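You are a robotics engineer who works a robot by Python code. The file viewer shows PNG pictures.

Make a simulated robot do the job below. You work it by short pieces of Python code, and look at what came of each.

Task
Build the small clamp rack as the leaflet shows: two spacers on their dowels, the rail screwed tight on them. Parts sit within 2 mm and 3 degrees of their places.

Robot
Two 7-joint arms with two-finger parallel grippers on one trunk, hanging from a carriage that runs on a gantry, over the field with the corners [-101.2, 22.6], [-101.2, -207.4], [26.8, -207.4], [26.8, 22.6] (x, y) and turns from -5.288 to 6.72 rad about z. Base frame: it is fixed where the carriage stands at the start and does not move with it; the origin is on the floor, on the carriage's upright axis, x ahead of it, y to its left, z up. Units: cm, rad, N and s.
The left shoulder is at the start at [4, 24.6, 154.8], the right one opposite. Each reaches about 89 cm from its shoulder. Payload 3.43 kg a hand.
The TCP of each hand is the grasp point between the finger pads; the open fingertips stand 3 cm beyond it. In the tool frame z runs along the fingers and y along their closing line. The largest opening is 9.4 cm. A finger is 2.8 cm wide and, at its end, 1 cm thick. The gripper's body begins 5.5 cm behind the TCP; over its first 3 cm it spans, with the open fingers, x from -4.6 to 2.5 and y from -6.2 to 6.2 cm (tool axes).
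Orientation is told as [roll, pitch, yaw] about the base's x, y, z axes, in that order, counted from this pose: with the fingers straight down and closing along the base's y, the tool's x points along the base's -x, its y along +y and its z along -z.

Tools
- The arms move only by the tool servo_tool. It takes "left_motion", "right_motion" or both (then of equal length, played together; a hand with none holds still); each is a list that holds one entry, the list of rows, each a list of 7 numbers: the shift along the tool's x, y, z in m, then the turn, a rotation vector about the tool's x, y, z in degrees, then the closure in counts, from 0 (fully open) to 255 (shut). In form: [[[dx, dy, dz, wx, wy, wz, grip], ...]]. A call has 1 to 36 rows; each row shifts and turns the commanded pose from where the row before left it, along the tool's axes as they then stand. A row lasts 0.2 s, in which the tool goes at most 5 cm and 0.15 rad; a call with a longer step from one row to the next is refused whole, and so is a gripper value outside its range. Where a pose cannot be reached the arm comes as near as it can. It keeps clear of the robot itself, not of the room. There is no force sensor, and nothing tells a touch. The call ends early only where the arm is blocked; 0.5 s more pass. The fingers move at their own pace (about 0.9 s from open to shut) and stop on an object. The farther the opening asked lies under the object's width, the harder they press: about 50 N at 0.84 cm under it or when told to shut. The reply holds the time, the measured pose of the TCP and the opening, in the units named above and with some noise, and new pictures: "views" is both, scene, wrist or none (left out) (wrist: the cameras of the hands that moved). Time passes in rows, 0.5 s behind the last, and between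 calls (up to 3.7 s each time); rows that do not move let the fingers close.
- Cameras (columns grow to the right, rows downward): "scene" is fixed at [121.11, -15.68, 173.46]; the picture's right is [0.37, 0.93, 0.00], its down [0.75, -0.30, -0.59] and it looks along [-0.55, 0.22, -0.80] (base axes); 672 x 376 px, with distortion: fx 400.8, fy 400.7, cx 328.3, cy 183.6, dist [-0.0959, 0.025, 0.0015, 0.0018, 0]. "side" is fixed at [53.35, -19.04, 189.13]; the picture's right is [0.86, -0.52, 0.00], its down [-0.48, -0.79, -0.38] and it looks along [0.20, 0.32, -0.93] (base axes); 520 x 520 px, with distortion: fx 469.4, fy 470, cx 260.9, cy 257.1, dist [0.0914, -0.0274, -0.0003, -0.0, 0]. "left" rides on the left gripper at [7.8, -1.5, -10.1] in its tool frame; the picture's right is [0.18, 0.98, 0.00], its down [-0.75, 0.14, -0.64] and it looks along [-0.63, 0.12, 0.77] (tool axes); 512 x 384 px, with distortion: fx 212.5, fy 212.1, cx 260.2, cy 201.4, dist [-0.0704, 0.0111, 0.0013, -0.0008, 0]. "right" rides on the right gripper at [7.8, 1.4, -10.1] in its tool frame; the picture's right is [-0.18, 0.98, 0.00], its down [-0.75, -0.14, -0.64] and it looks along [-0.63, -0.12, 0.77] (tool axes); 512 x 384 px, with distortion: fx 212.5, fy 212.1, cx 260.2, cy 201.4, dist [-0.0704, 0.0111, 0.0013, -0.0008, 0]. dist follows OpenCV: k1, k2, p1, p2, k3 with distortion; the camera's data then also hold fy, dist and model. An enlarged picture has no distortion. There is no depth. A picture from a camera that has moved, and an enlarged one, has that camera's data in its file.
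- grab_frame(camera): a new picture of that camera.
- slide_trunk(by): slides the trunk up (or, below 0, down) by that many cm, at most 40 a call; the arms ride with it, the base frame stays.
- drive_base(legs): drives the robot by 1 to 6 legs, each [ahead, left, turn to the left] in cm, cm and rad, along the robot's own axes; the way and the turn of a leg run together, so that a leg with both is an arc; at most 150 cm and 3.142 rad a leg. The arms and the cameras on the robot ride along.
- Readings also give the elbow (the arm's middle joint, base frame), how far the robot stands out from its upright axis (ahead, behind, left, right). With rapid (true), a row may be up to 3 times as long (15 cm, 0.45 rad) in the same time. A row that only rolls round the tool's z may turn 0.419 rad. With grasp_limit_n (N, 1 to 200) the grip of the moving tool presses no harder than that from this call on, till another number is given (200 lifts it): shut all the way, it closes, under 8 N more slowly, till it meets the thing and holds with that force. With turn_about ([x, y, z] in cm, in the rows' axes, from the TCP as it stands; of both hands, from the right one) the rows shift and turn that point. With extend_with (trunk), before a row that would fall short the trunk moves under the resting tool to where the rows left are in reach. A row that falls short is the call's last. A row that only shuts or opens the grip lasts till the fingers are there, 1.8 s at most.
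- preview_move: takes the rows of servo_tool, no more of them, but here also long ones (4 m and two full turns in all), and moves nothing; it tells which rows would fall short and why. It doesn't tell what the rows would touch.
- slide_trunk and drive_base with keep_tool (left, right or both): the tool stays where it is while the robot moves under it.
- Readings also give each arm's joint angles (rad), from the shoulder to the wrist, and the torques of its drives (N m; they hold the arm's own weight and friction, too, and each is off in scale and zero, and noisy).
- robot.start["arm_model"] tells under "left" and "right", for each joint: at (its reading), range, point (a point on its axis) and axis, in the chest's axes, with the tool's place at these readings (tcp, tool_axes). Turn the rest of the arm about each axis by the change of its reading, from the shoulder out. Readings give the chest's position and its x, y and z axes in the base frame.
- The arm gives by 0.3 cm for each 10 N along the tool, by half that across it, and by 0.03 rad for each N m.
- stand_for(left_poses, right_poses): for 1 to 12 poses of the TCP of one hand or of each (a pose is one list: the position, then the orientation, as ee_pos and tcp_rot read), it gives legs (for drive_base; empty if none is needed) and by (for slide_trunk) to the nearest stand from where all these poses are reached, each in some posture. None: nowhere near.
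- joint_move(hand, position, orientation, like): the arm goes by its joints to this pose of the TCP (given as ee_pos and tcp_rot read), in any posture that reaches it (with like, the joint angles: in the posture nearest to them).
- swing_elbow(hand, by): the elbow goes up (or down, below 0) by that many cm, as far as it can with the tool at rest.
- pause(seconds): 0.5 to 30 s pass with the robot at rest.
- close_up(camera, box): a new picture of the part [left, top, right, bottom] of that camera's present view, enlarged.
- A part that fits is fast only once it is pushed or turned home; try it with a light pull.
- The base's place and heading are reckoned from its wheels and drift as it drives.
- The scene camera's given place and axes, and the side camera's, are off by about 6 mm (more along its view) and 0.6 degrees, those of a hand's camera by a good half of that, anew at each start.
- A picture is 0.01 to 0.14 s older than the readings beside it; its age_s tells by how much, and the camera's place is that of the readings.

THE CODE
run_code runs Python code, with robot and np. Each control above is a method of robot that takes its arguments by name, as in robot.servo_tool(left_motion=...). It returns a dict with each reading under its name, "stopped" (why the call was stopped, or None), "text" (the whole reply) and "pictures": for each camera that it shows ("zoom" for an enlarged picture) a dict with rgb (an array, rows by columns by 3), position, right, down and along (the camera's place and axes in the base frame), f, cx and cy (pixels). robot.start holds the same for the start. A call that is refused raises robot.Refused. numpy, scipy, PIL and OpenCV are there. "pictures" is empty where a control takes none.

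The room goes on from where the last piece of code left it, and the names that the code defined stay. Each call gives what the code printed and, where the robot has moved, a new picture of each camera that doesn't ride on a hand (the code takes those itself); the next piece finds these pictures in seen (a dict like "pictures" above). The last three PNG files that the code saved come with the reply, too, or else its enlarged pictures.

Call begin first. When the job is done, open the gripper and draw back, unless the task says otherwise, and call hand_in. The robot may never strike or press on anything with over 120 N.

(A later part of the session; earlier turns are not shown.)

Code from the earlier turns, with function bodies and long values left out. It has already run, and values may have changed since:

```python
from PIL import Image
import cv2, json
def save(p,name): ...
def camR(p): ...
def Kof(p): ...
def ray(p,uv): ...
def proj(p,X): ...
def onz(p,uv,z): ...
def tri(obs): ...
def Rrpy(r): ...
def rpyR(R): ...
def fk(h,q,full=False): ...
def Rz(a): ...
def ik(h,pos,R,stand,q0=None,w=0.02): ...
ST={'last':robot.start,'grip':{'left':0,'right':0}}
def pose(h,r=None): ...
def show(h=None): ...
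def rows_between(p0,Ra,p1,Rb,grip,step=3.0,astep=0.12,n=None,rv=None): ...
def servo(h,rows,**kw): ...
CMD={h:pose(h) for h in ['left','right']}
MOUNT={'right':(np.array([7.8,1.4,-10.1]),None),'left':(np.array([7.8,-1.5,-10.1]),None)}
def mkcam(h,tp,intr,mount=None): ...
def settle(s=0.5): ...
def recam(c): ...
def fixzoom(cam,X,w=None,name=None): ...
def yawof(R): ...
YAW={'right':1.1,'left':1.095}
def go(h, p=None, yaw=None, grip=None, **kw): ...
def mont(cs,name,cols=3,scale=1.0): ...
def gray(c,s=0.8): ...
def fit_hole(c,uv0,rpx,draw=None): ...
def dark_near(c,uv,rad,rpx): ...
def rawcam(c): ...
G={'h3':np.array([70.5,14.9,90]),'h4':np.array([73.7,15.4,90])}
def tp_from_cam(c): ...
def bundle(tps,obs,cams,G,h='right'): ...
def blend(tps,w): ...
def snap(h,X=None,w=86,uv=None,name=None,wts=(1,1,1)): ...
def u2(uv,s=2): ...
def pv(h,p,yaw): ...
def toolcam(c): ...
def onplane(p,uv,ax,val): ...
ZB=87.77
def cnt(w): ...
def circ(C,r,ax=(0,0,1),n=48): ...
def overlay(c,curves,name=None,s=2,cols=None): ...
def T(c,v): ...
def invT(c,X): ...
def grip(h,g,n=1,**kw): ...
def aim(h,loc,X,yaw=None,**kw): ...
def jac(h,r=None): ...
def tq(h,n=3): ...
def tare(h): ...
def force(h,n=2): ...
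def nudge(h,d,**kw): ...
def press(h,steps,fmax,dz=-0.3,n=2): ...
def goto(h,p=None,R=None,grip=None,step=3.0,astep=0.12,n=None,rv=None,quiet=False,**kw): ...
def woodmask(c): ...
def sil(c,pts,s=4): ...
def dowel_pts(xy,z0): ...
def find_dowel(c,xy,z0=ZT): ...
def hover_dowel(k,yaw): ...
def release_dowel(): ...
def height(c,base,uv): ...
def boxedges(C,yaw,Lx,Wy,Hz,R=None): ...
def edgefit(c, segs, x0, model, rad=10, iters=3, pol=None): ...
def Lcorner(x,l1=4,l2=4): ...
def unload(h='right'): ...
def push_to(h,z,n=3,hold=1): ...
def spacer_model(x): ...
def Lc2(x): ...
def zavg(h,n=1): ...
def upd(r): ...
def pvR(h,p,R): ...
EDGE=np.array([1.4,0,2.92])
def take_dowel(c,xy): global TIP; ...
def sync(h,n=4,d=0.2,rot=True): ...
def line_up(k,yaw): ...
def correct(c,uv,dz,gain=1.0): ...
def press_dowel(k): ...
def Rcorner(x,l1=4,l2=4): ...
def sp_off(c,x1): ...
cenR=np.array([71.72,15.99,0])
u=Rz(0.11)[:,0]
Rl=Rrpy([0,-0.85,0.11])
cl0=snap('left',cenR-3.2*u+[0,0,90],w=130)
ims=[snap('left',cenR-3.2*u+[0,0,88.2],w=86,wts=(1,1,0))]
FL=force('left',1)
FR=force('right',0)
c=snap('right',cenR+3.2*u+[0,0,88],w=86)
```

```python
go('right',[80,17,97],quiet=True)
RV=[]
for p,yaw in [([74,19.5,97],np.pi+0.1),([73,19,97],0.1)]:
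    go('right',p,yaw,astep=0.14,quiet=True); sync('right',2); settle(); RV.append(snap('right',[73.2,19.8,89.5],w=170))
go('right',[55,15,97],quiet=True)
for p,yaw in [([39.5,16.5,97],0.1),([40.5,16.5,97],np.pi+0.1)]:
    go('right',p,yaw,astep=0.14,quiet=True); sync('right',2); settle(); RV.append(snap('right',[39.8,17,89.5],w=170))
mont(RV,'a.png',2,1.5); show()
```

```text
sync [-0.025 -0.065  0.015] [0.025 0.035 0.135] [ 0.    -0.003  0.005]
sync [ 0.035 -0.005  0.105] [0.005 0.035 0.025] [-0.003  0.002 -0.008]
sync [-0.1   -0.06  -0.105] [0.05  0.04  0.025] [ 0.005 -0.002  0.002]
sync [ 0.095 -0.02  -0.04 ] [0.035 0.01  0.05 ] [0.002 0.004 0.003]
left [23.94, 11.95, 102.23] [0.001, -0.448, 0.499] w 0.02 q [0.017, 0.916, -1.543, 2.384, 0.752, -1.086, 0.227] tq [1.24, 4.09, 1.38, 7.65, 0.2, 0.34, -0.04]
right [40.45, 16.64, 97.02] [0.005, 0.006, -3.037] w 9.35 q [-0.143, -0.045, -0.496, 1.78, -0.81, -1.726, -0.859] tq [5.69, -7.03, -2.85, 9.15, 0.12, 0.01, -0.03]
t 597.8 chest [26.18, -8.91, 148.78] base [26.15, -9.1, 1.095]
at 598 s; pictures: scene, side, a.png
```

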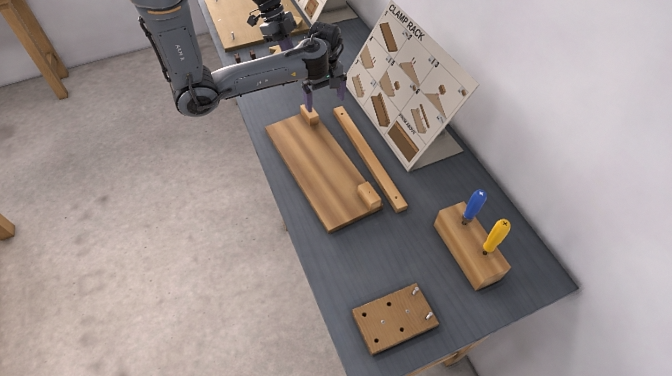

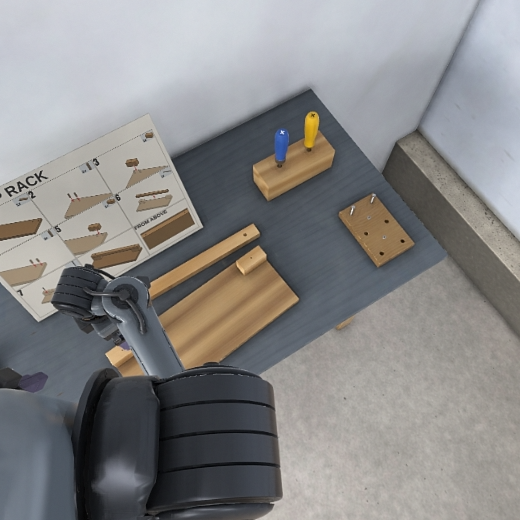

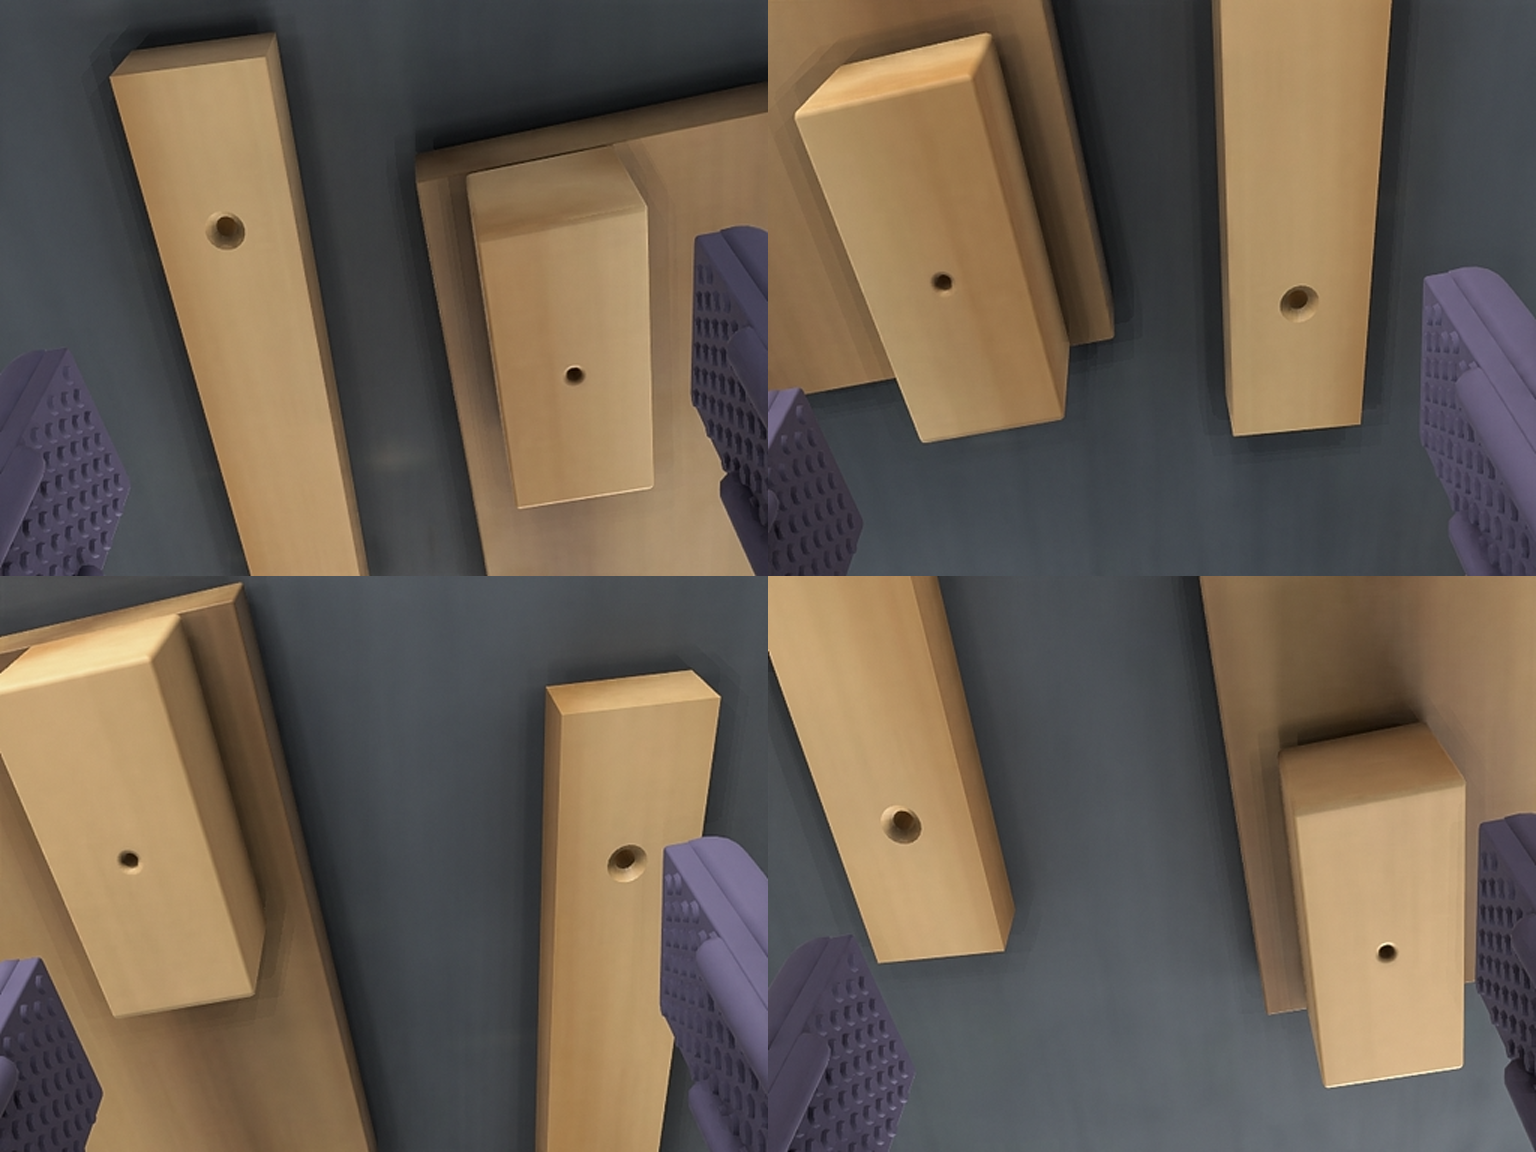

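```python
def m15(i,uv): return u2((uv[0]-768*(i%2),uv[1]-576*(i//2)),1.5)
Q={'rR':[(0,(225.5,230.5)),(1,(1299,303.5))],'pR':[(0,(574.5,375.5)),(1,(942,284))],'rL':[(2,(626,863)),(3,(901,825))],'pL':[(2,(129,862)),(3,(1387,952.5))],
'rRa':[(0,(110,76)),(1,(1361,424))],'rRb':[(0,(266,56)),(1,(1234,436))],'rLa':[(2,(721,697)),(3,(878,963))],'rLb':[(2,(562,714)),(3,(1004,951))]}
for k,l in Q.items():
    G[k],e=tri([(RV[i],m15(i,uv)) for i,uv in l]); print(k,G[k],e)
for a,b in [('rL','rR'),('pL','pR'),('rLa','rRa'),('rLb','rRb'),('rLa','rLb'),('rRa','rRb')]:
    d=G[b]-G[a]; print(a,b,np.linalg.norm(d[:2]),np.arctan2(d[1],d[0]))
```

```text
rR [74.246 22.959 88.048] [0.016, 0.016]
pR [71.895 15.985 91.044] [0.008, 0.008]
rL [40.627 22.29  88.005] [0.007, 0.007]
pL [38.459 12.394 91.002] [0.039, 0.039]
rRa [77.451 24.563 88.053] [0.006, 0.006]
rRb [77.535 21.533 88.057] [0.006, 0.006]
rLa [37.346 23.74  88.048] [0.014, 0.014]
rLb [37.412 20.705 88.026] [0.022, 0.022]
rL rR 33.62542177672332 0.019908725067731194
pL pR 33.62767879308024 0.10696874318569481
rLa rRa 40.11323997395399 0.020523773687788446
rLb rRb 40.13146142178239 0.02062717009657597
rLa rLb 3.0353667215585913 -1.5490110634679122
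rRa rRb 3.0312950579189666 -1.5429982660415464
at 598 s; pictures: none, as the robot has not moved
```

```python
ZS=91.0; RC=(G['rL']+G['rR'])/2; ryaw=0.0203; PC=(G['pL']+G['pR'])/2; pyaw=0.107; print(RC,PC)
go('right',[50,17,97],quiet=True); go('right',[RC[0],RC[1],96],ryaw,grip=cnt(4.4),astep=0.14,quiet=True)
go('right',[RC[0],RC[1],92],step=1,quiet=True); sync('right',4); settle(); show('right')
c=snap('right',[RC[0]-2,RC[1],88],w=200)
def railedges(C,R): return boxedges(C,0,40.12,3.03,2.05,R=R)
overlay(c,[np.linspace(G['rLa'],G['rRa'],30)[8:22],np.linspace(G['rLb'],G['rRb'],30)[8:22]],'a.png')
z=fixzoom('side',[57,24,100],w=200,name='b.png')
```

```text
[57.436 22.624 88.027] [55.177 14.19  91.023]
sync [-0.071  0.033  0.02 ] [0.059 0.069 0.025] [-0.009 -0.007  0.002]
right [57.48, 22.61, 92.14] [0.002, 0.003, 0.016] w 4.35 q [0.037, -0.03, -0.351, 1.503, 0.429, -1.543, 1.002] tq [10.64, -3.47, -1.67, 9.08, 0.17, 0.0, -0.02]
t 608.6 chest [26.18, -8.91, 148.79] base [26.15, -9.1, 1.095]
at 609 s; pictures: scene, side, a.png, b.png
```

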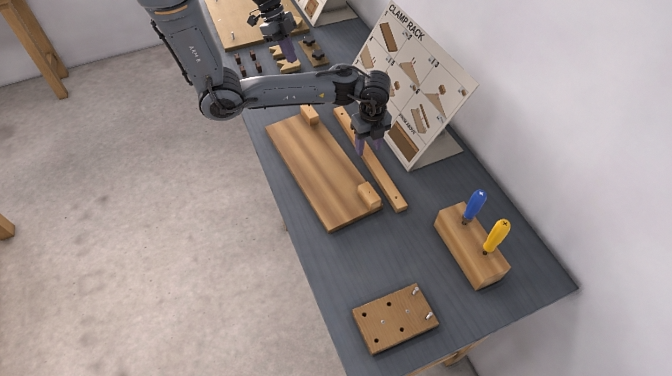

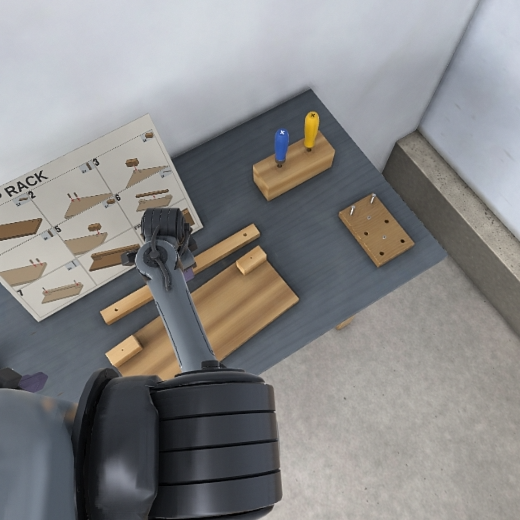

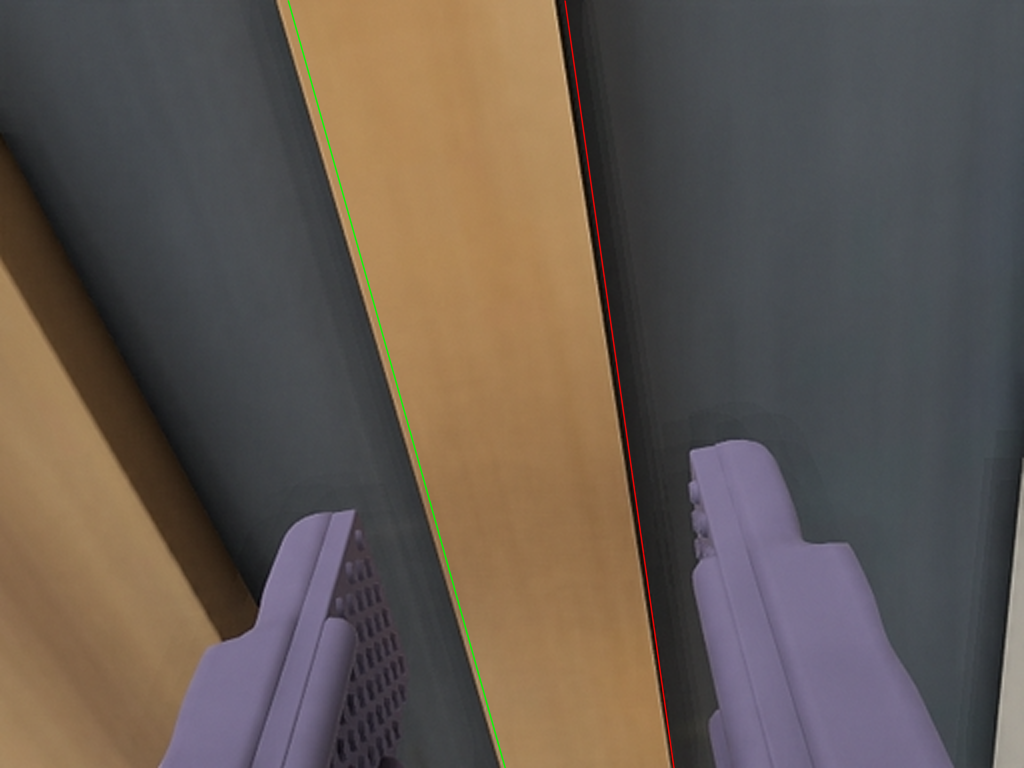

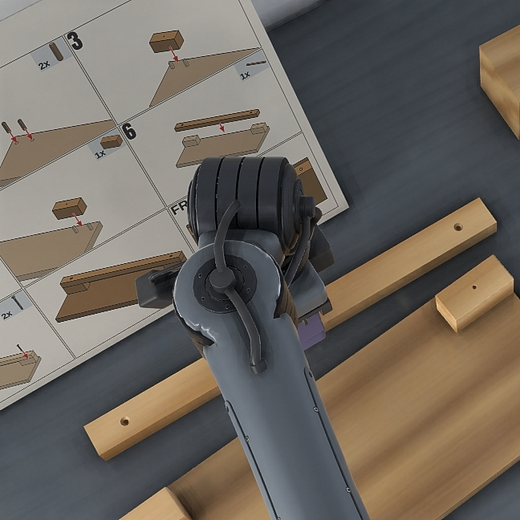

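```python
go('right',[RC[0],RC[1]-0.08,89.45],step=0.6); settle()
grip('right',255,2,grasp_limit_n=8); grip('right',254,2,grasp_limit_n=50); grip('right',255,1); settle()
cg=snap('right',[RC[0]-2,RC[1],88],w=200); print(cg['tp'][0],rpyR(cg['tp'][1]),ST['last']['right_joint angles'])
RLOC=invT(cg,[RC[0],RC[1]-0.06,85.95]); print(RLOC)
nudge('right',[0,0,7],step=0.8); 
RLOC[1]=0
aim('right',RLOC,[PC[0],PC[1],ZS+2.0],pyaw,step=1.5,astep=0.03)
Rl=Rrpy([0,-0.85,0.107]); uu=Rz(pyaw)[:,0]
goto('left',G['pL']*[1,1,0]-7*uu+[0,0,97]-Rl@EDGE,Rl,step=2); settle()
cl=snap('left',G['pL']-3.2*uu+[0,0,1],w=120,name='a.png')
z=fixzoom('scene',[72,16,92],name='b.png'); z=fixzoom('side',[72,16,92],name='c.png')
```

```text
right at [57.48 22.52 89.47] err [ 0.044 -0.024  0.02 ] rot err [ 0.002  0.003 -0.004] w 4.35
right w 2.99
right w 2.93
right w 2.93
[57.419 22.502 89.431] [0.001 0.002 0.018] [0.035, -0.059, -0.316, 1.422, 0.41, -1.463, 0.986]
[-0.025  0.059  3.481]
right at [57.55 22.51 96.56] err [ 0.114 -0.034  0.11 ] rot err [ 0.001  0.001 -0.003] w 2.92
right at [55.12 14.08 96.64] err [-0.032 -0.107  0.159] rot err [-0.     0.003 -0.003] w 2.92
left at [ 30.06  11.61 100.18] err [-0.177  0.099  0.201] rot err [-0.008  0.003 -0.001] w 0.02
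at 620 s; pictures: scene, side, a.png, b.png, c.png
```

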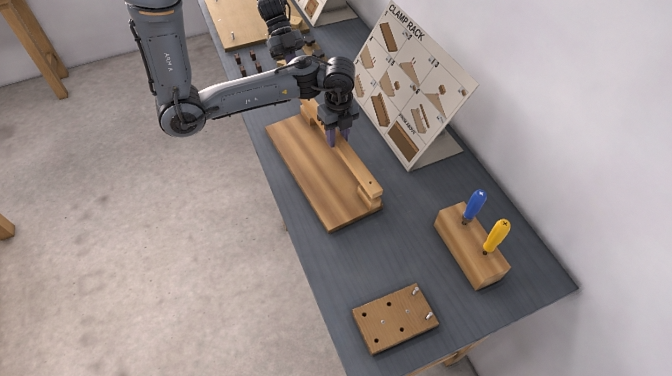

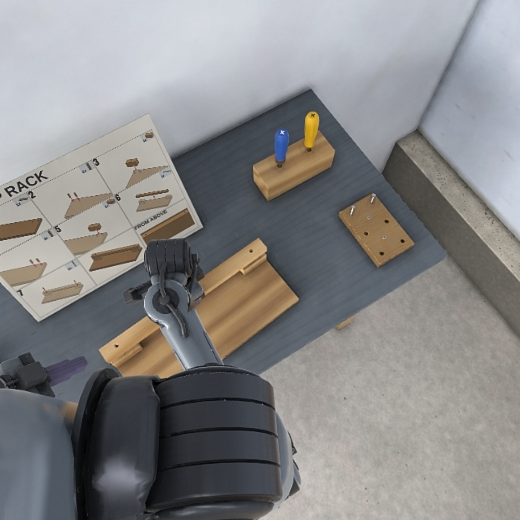

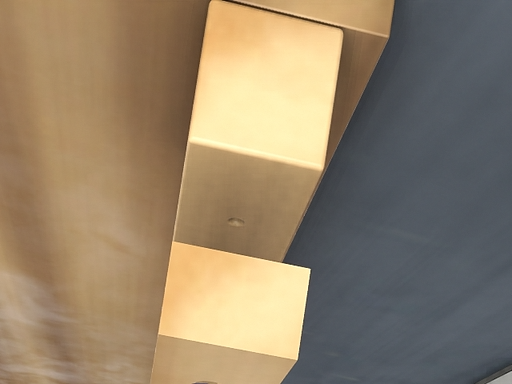

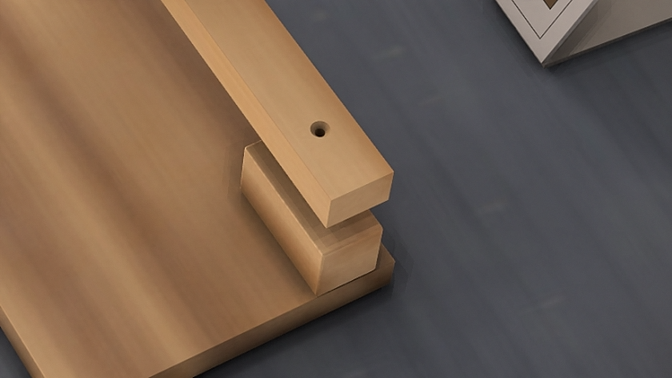

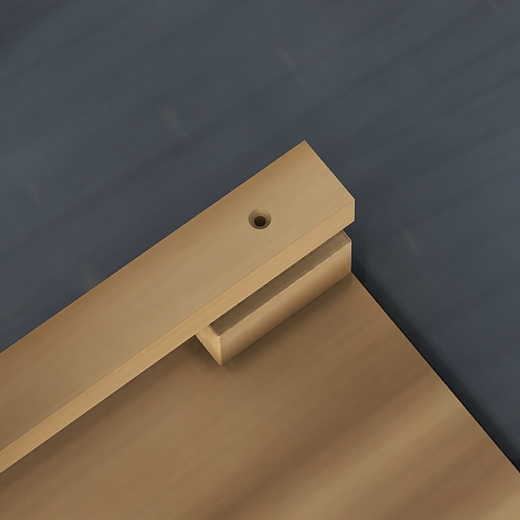

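```python
sync('right',4); aim('right',RLOC,[PC[0],PC[1],ZS+0.25],pyaw,step=0.4); tare('right')
def ends():
    cl=snap('left',G['pL']-3.2*uu+[0,0,0.3],w=86); 
    z1=fixzoom('scene',[75,16,92]); z2=fixzoom('side',[74,16,92])
    Image.fromarray(cv2.resize(cl['rgb'],None,fx=2,fy=2,interpolation=cv2.INTER_CUBIC)).save('a.png')
    Image.fromarray(cv2.resize(z1['rgb'][60:330,200:470],None,fx=3,fy=3,interpolation=cv2.INTER_CUBIC)).save('b.png')
    Image.fromarray(cv2.resize(z2['rgb'][130:400,100:370],None,fx=3,fy=3,interpolation=cv2.INTER_CUBIC)).save('c.png'); return cl,z1,z2
cl,z1,z2=ends()
```

```text
sync [-0.017 -0.059  0.167] [0.039 0.066 0.081] [-0.001  0.003 -0.003]
right at [55.2  14.22 94.6 ] err [ 0.048  0.033 -0.131] rot err [ 0.008  0.001 -0.003] w 2.92
at 626 s; pictures: scene, side, a.png, b.png, c.png
```

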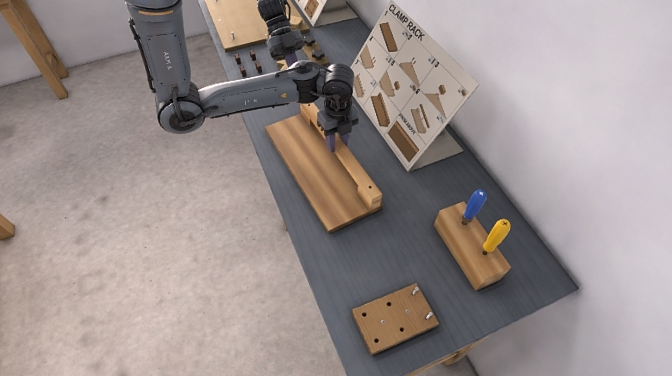

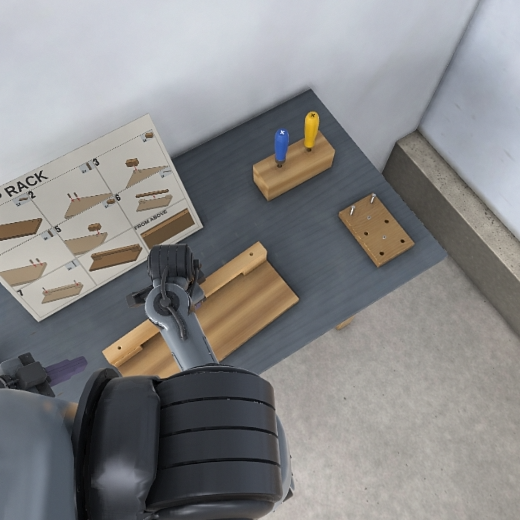

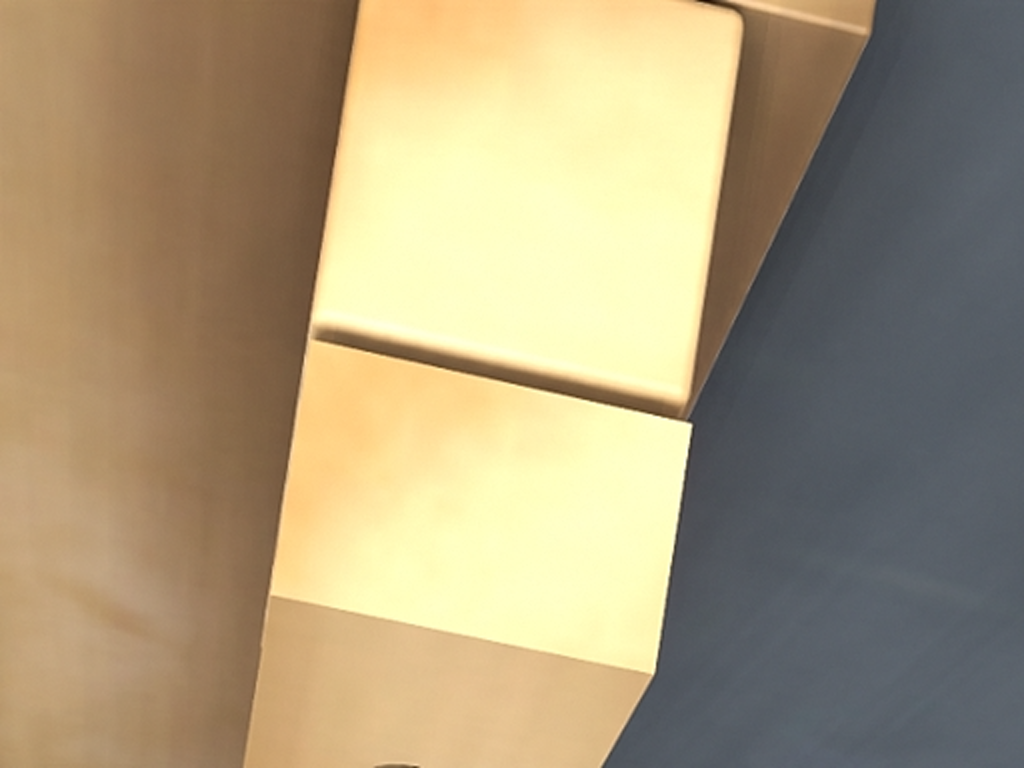

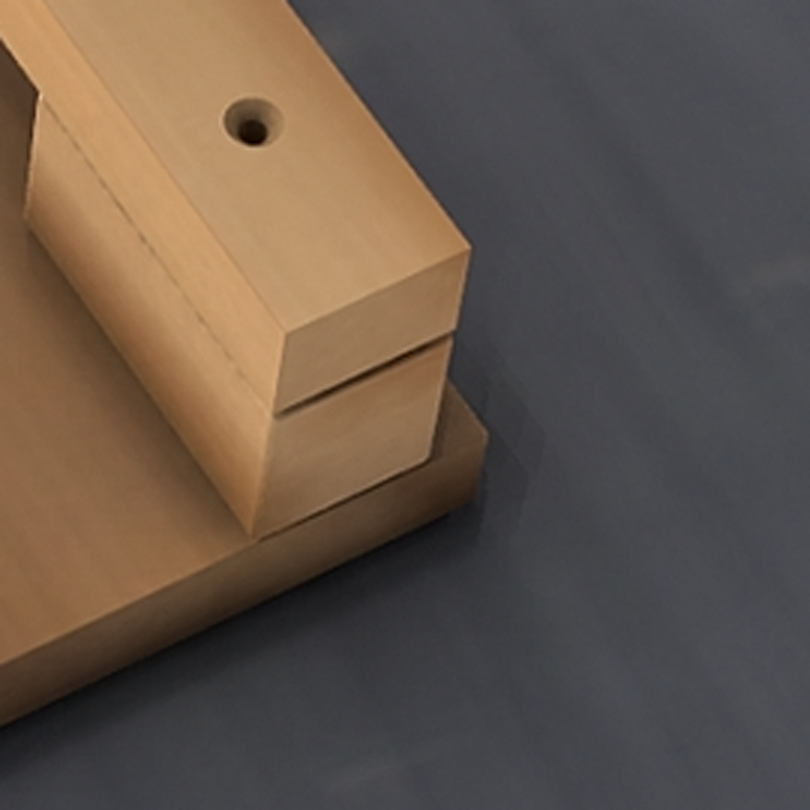

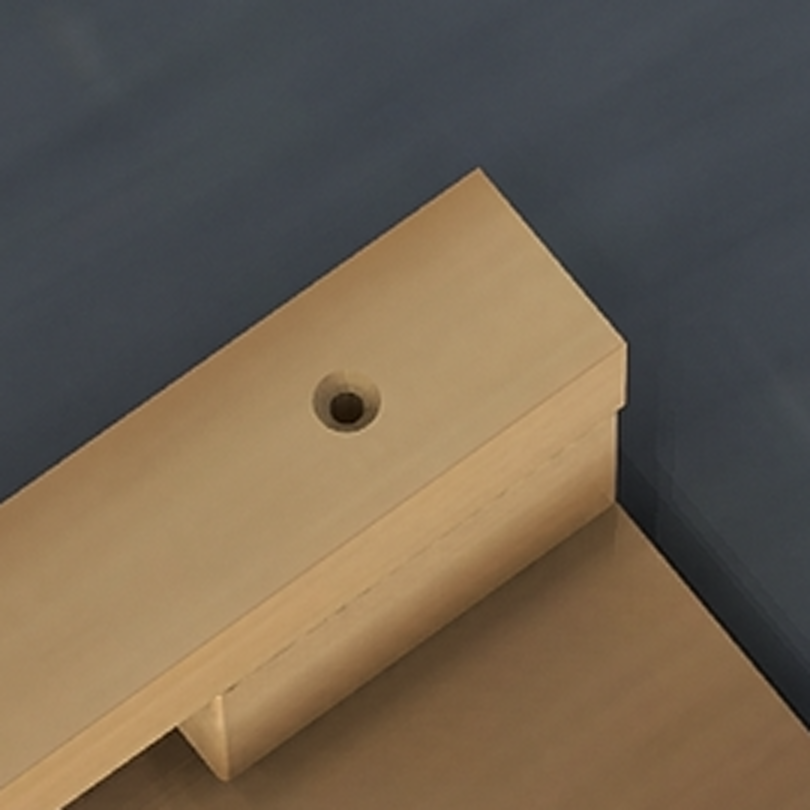

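```python
vv=Rz(pyaw)[:,1]
nudge('right',-0.08*uu-0.02*vv+[0,0,0.03],n=2); settle(1.0)
nudge('right',[0,0,-0.27],n=3); print(force('right',2))
cl,z1,z2=ends()
```

```text
right at [54.98 14.18 94.78] err [-0.094  0.022  0.019] rot err [ 0.008  0.001 -0.003] w 2.92
right at [54.91 14.29 94.48] err [-0.164  0.132 -0.011] rot err [ 0.004  0.003 -0.004] w 2.92
[ 0.289 -0.96   2.408  0.043 -0.097  0.033]
at 629 s; pictures: scene, side, a.png, b.png, c.png
```

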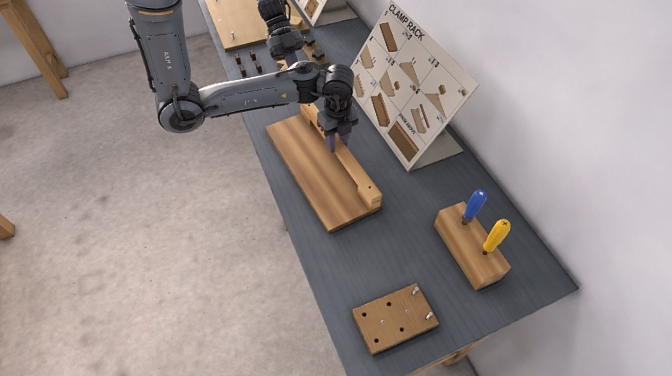

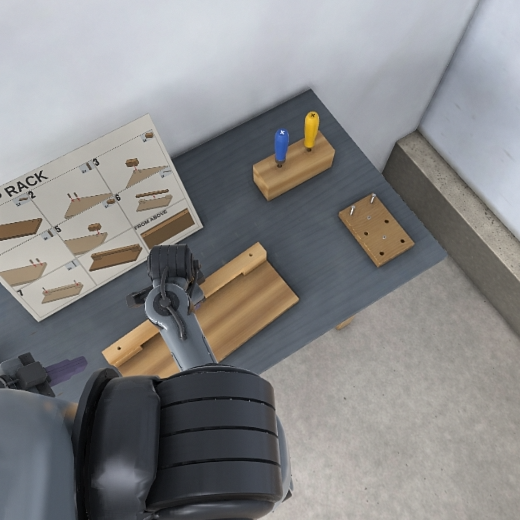

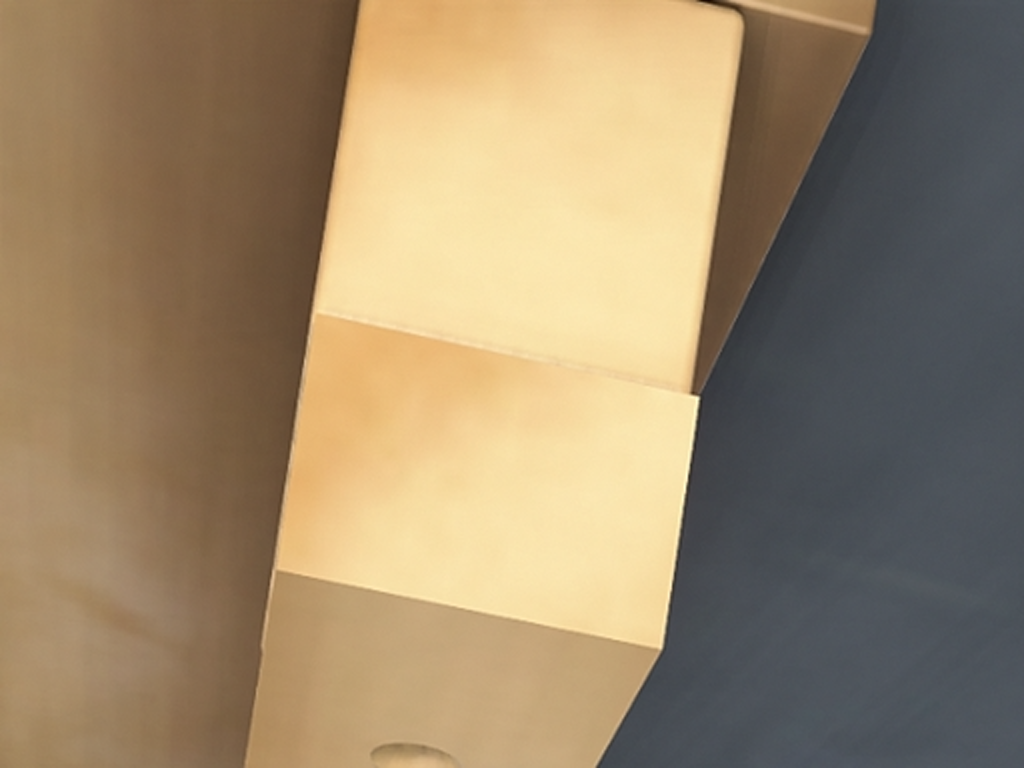

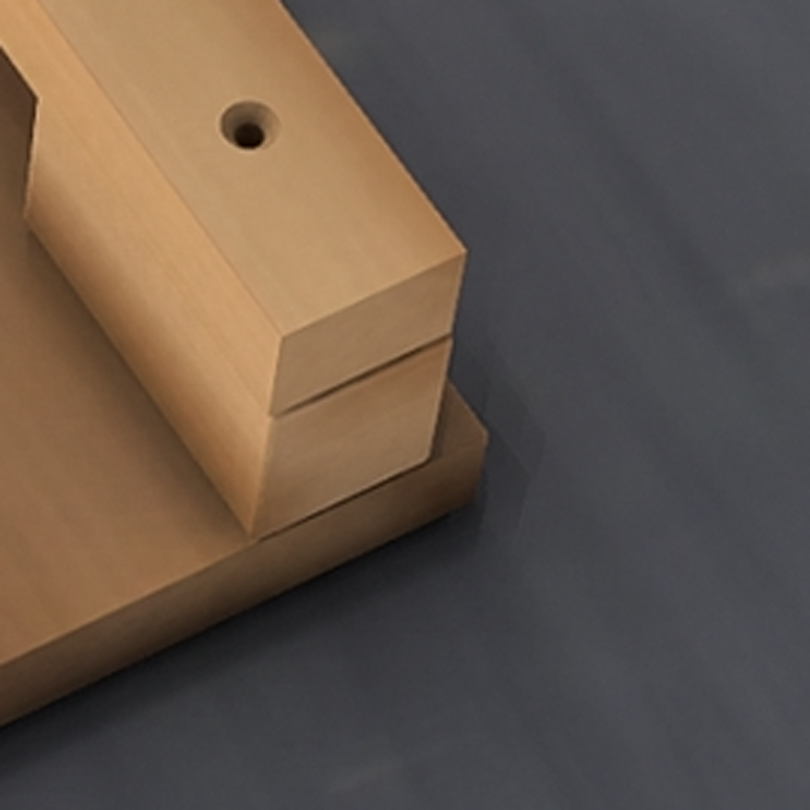

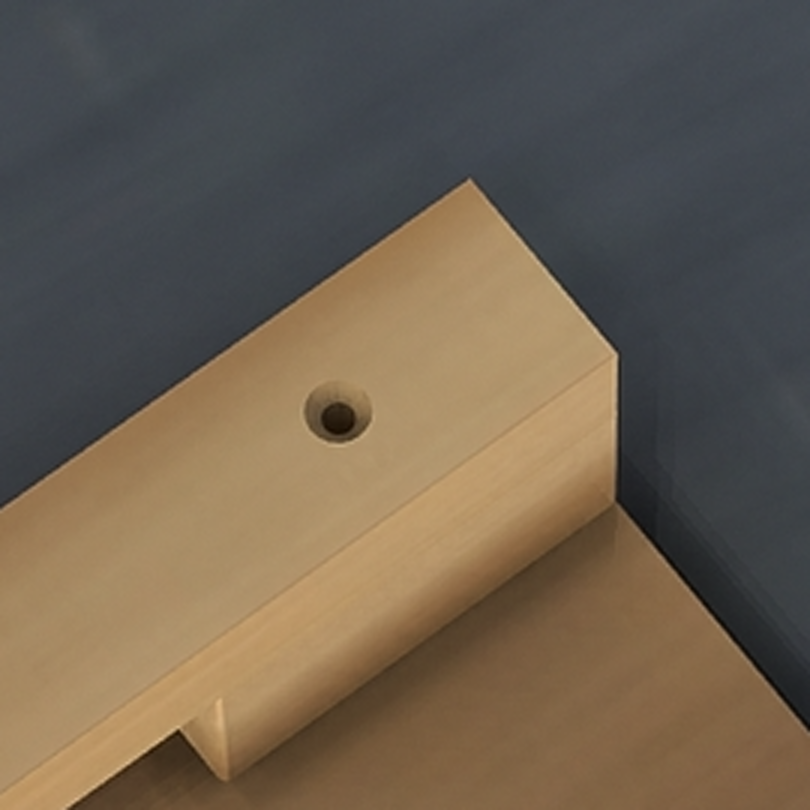

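```python
grip('right',cnt(3.4),2); grip('right',cnt(5),2); nudge('right',[0,0,4.5],step=0.8)
goto('left',[24,11,103],Rrpy([0,-0.5,0.4]),quiet=True)
ZR=93.05
def above(X,yaw,z=98.0):
    R=Rrpy([0,0,yaw]); off=R@MOUNT['right'][0]; go('right',[X[0]-off[0],X[1]-off[1],z],yaw,quiet=True,astep=0.14); settle()
    return snap('right',[X[0],X[1],ZR],w=86)
hl=above(G['pL'],0.107); hr=above(G['pR'],0.107)
ims=[]
for c,k in [(hl,'pL'),(hr,'pR')]:
    cc=dict(c); cc['rgb']=(255*(c['rgb']/255.)**0.6).astype(np.uint8); X=G[k]
    im=overlay(cc,[[[X[0],X[1],ZS]],[[X[0],X[1],ZR]]],s=5); u_,v_=((proj(c,[X[0],X[1],ZR])[0]+.5)*5).astype(int)
    ims.append(np.pad(im,((300,300),(300,300),(0,0)))[v_:v_+600,u_:u_+600]); print(c['position'])
mont(ims,'a.png',2); mont([hl,hr],'b.png',2)
```

```text
right w 3.42
right w 5.04
right at [54.97 14.14 99.01] err [-0.104 -0.018  0.019] rot err [ 0.006  0.003 -0.005] w 5.04
[ 38.477  12.338 108.075]
[ 71.992  16.034 108.012]
at 639 s; pictures: scene, side, a.png, b.png
```

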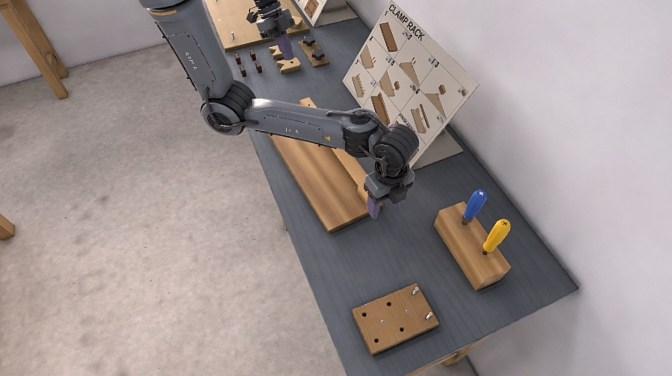

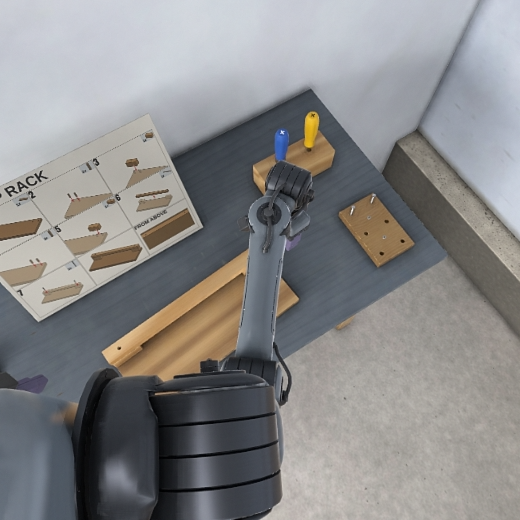

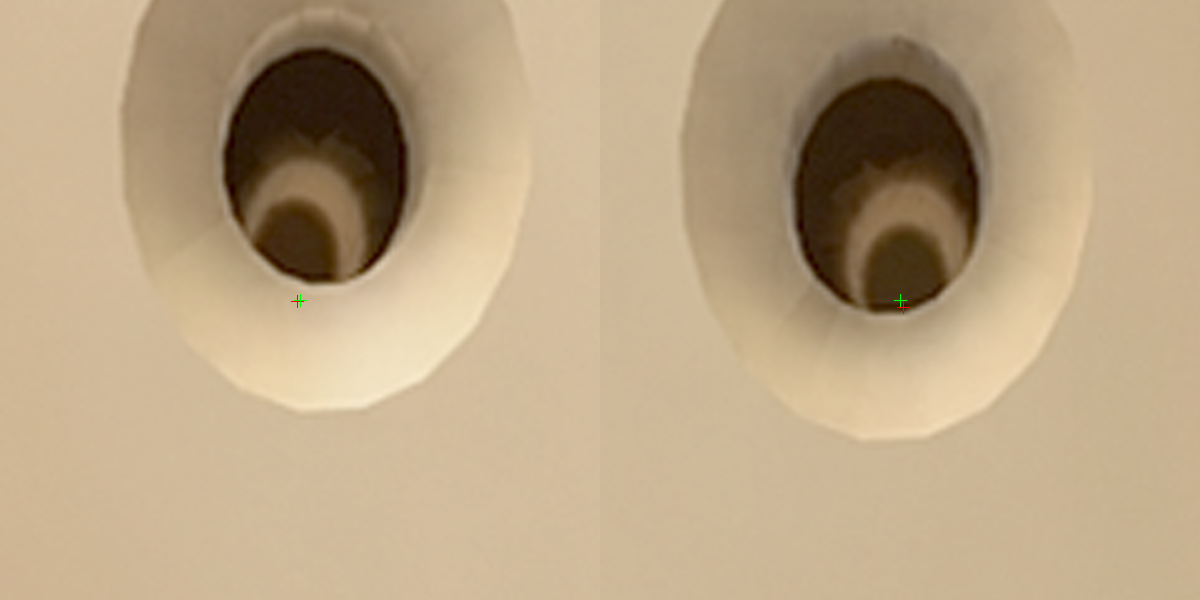

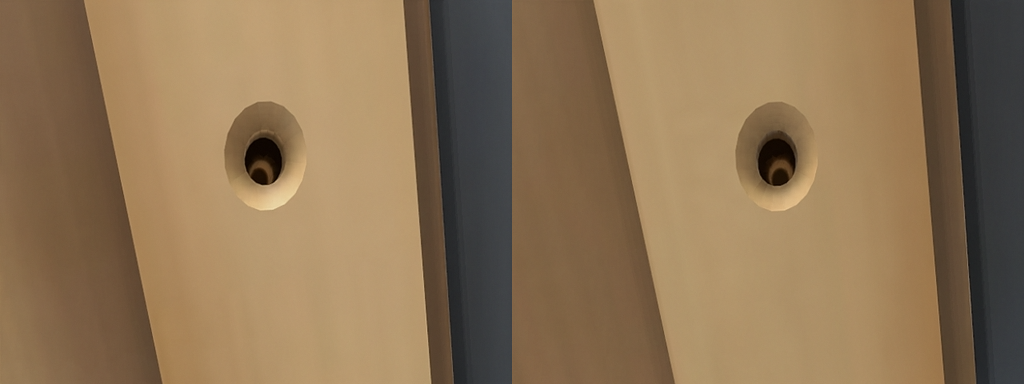

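```python
def shift_px(a,b,uv,r=22):
    ga=cv2.GaussianBlur(a['rgb'].astype(np.float32).mean(2),(0,0),1.0); gb=cv2.GaussianBlur(b['rgb'].astype(np.float32).mean(2),(0,0),1.0)
    u_,v_=int(uv[0]),int(uv[1]); t=ga[v_-r:v_+r,u_-r:u_+r]; m=14; s=gb[v_-r-m:v_+r+m,u_-r-m:u_+r+m]
    res=cv2.matchTemplate(s,t,cv2.TM_CCOEFF_NORMED); j,i=np.unravel_index(res.argmax(),res.shape)
    f=lambda l,c,r_:0.5*(l-r_)/(l-2*c+r_)
    return np.array([i-m+f(res[j,i-1],res[j,i],res[j,i+1]),j-m+f(res[j-1,i],res[j,i],res[j+1,i])]),res.max()
go('right',[PC[0]-0.12,PC[1],98],0.107,quiet=True); sync('right',4); settle()
def sidez(): return [robot.close_up(camera='side',box=b)['pictures']['zoom'] for b in ([76,305,163,392],[208,212,295,299])]
S0=sidez(); mont(S0,'a.png',2)
```

```text
sync [ 0.061 -0.047 -0.09 ] [0.053 0.026 0.037] [ 0.006  0.004 -0.004]
at 644 s; pictures: scene, side, a.png
```

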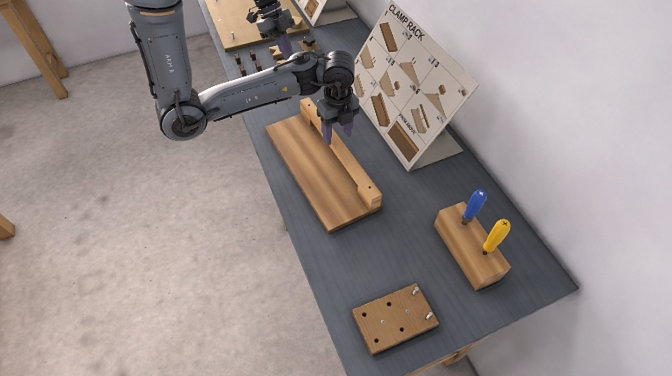

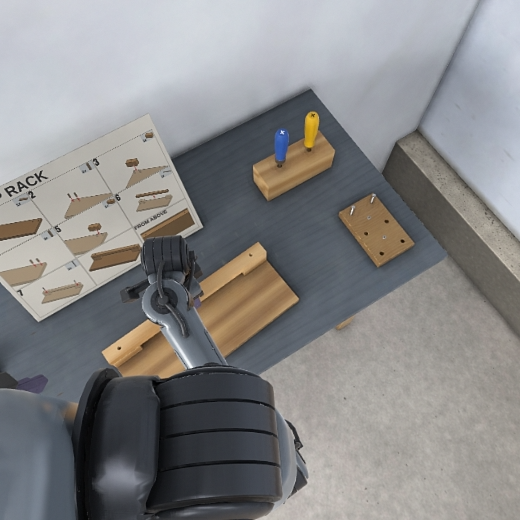

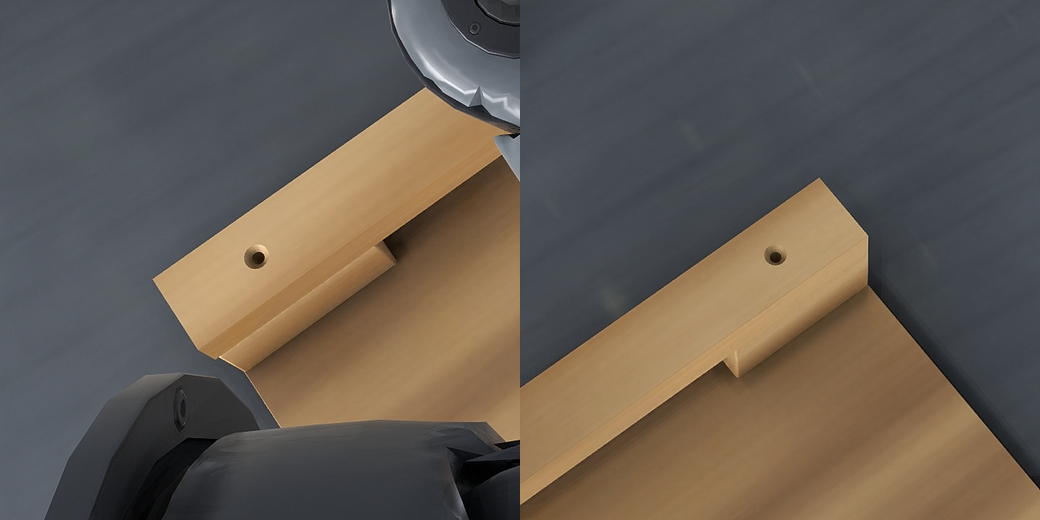

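```python
HUV=[(256.5,257),(255,256)]; WANT=[np.array([0.12,-0.035]),np.array([0.12,0.035])]
def railshift():
    S=sidez(); out=[]
    for a,b,uv in zip(S0,S,HUV):
        s,q=shift_px(a,b,uv,16); d=onz(b,np.array(uv)+s,ZR)-onz(a,uv,ZR); out.append(np.array([d@uu,d@vv]))
    s,q=shift_px(S0[0],S[0],(243,370),13); db=onz(S[0],np.array((243,370))+s,ZB)-onz(S0[0],(243,370),ZB)
    print('L',out[0],'R',out[1],'board',np.array([db@uu,db@vv])); return out
go('right',[PC[0]-0.12,PC[1]-0.02,94.5],grip=cnt(4.2),step=0.7); settle(); railshift()
grip('right',255,2,grasp_limit_n=8); settle(); o=railshift()
grip('right',254,2,grasp_limit_n=25); settle(); o=railshift()
for i in range(6):
    eL=WANT[0]-o[0]; eR=WANT[1]-o[1]; e=(eL+eR)/2; dy=(eR[1]-eL[1])/33.6
    if np.abs(eL).max()<0.025 and np.abs(eR).max()<0.025: break
    go('right',CMD['right'][0]+0.8*(e[0]*uu+e[1]*vv),YAW['right']+0.8*dy,n=2,quiet=True); settle(0.6); o=railshift()
```

```text
right at [55.01 14.21 94.65] err [-0.047  0.04   0.15 ] rot err [ 0.003 -0.005  0.004] w 4.2
L [-0.001 -0.   ] R [ 0.004 -0.   ] board [-0.     0.001]
right w 2.99
L [ 0.006 -0.108] R [0.017 0.074] board [-0.     0.001]
right w 2.96
L [ 0.015 -0.113] R [0.026 0.084] board [-0.     0.001]
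L [ 0.067 -0.051] R [0.069 0.189] board [-0.     0.001]
L [0.161 0.057] R [ 0.168 -0.001] board [-0.     0.001]
L [0.074 0.016] R [ 0.079 -0.022] board [0. 0.]
L [ 0.125 -0.15 ] R [0.135 0.097] board [-0.     0.001]
L [0.13  0.002] R [ 0.133 -0.072] board [0.    0.001]
L [ 0.13  -0.011] R [ 0.134 -0.058] board [0. 0.]
at 658 s; pictures: scene, side, 1083_zoom.png, 1086_zoom.png, 1087_zoom.png
```

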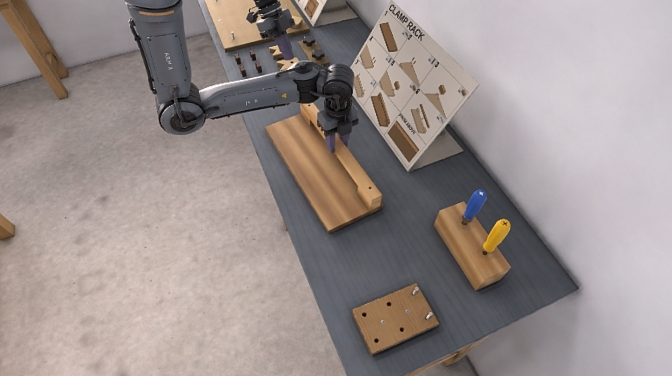

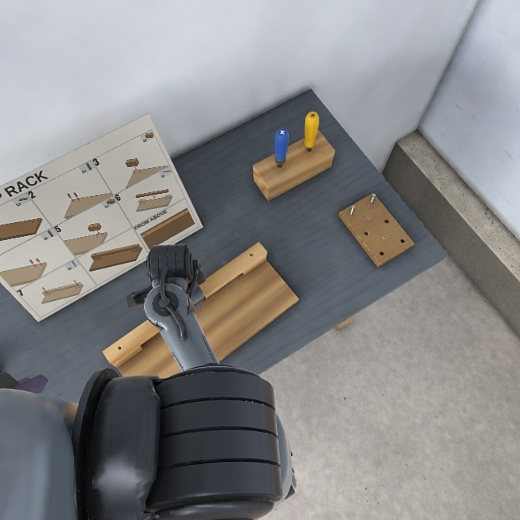

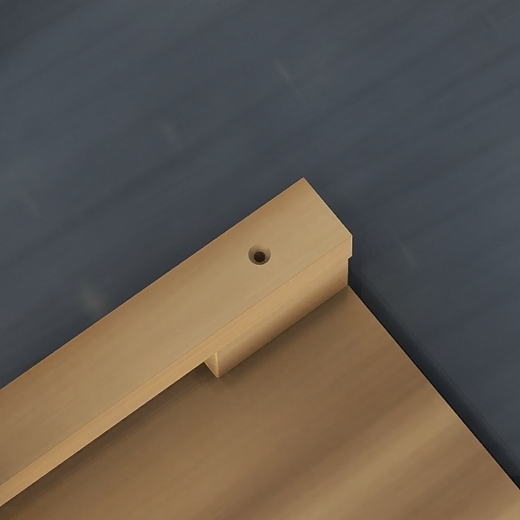

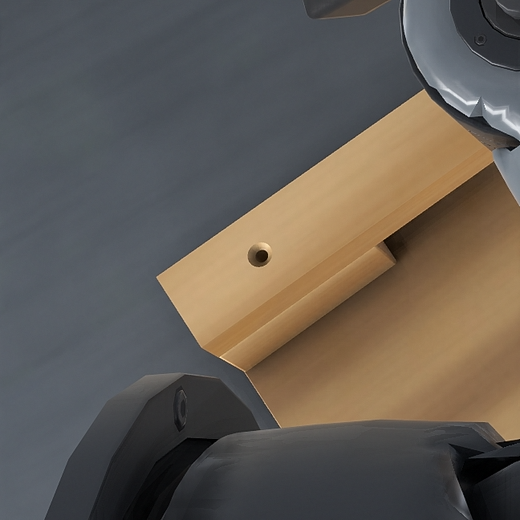

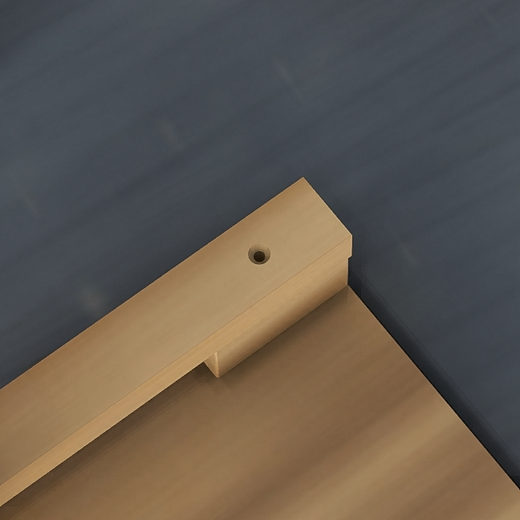

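```python
for i in range(8):
    eL=WANT[0]-o[0]; eR=WANT[1]-o[1]; e=(eL+eR)/2; dy=(eR[1]-eL[1])/33.6
    if abs(eL[1])<0.03 and abs(eR[1])<0.03: break
    go('right',CMD['right'][0]+0.5*(e[0]*uu+e[1]*vv),YAW['right']+np.clip(0.5*dy,-0.0012,0.0012),n=2,quiet=True); settle(0.6); o=railshift()
grip('right',cnt(3.4),2); railshift(); grip('right',cnt(5),2); nudge('right',[0,0,4.0],step=0.8); o=railshift()
def through():
    ims=[]; cs=[]
    for k in ('pL','pR'):
        c=above(G[k],0.107); X=G[k]; cs.append(c)
        cc=dict(c); cc['rgb']=(255*(c['rgb']/255.)**0.6).astype(np.uint8)
        im=overlay(cc,[[[c['position'][0],c['position'][1],ZS]]],s=5); u_,v_=((proj(c,[X[0],X[1],ZR])[0]+.5)*5).astype(int)
        ims.append(np.pad(im,((350,350),(300,300),(0,0)))[v_:v_+700,u_:u_+600])
    mont(ims,'a.png',2); return cs
hs=through()
```

```text
L [ 0.076 -0.022] R [0.078 0.194] board [-0.     0.001]
L [ 0.168 -0.073] R [0.171 0.149] board [-0.001  0.001]
L [ 0.136 -0.165] R [0.141 0.073] board [-0.     0.001]
L [ 0.131 -0.159] R [0.139 0.061] board [-0.001  0.   ]
L [ 0.177 -0.086] R [0.181 0.157] board [-0.  0.]
L [ 0.165 -0.009] R [0.177 0.032] board [0.    0.001]
right w 3.36
L [ 0.173 -0.028] R [0.181 0.016] board [0. 0.]
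right w 4.96
right at [55.09 14.27 98.68] err [-0.018  0.125  0.18 ] rot err [-0.    -0.006  0.006] w 4.96
L [ 0.175 -0.028] R [0.175 0.019] board [0.001 0.   ]
at 673 s; pictures: scene, side, a.png
```

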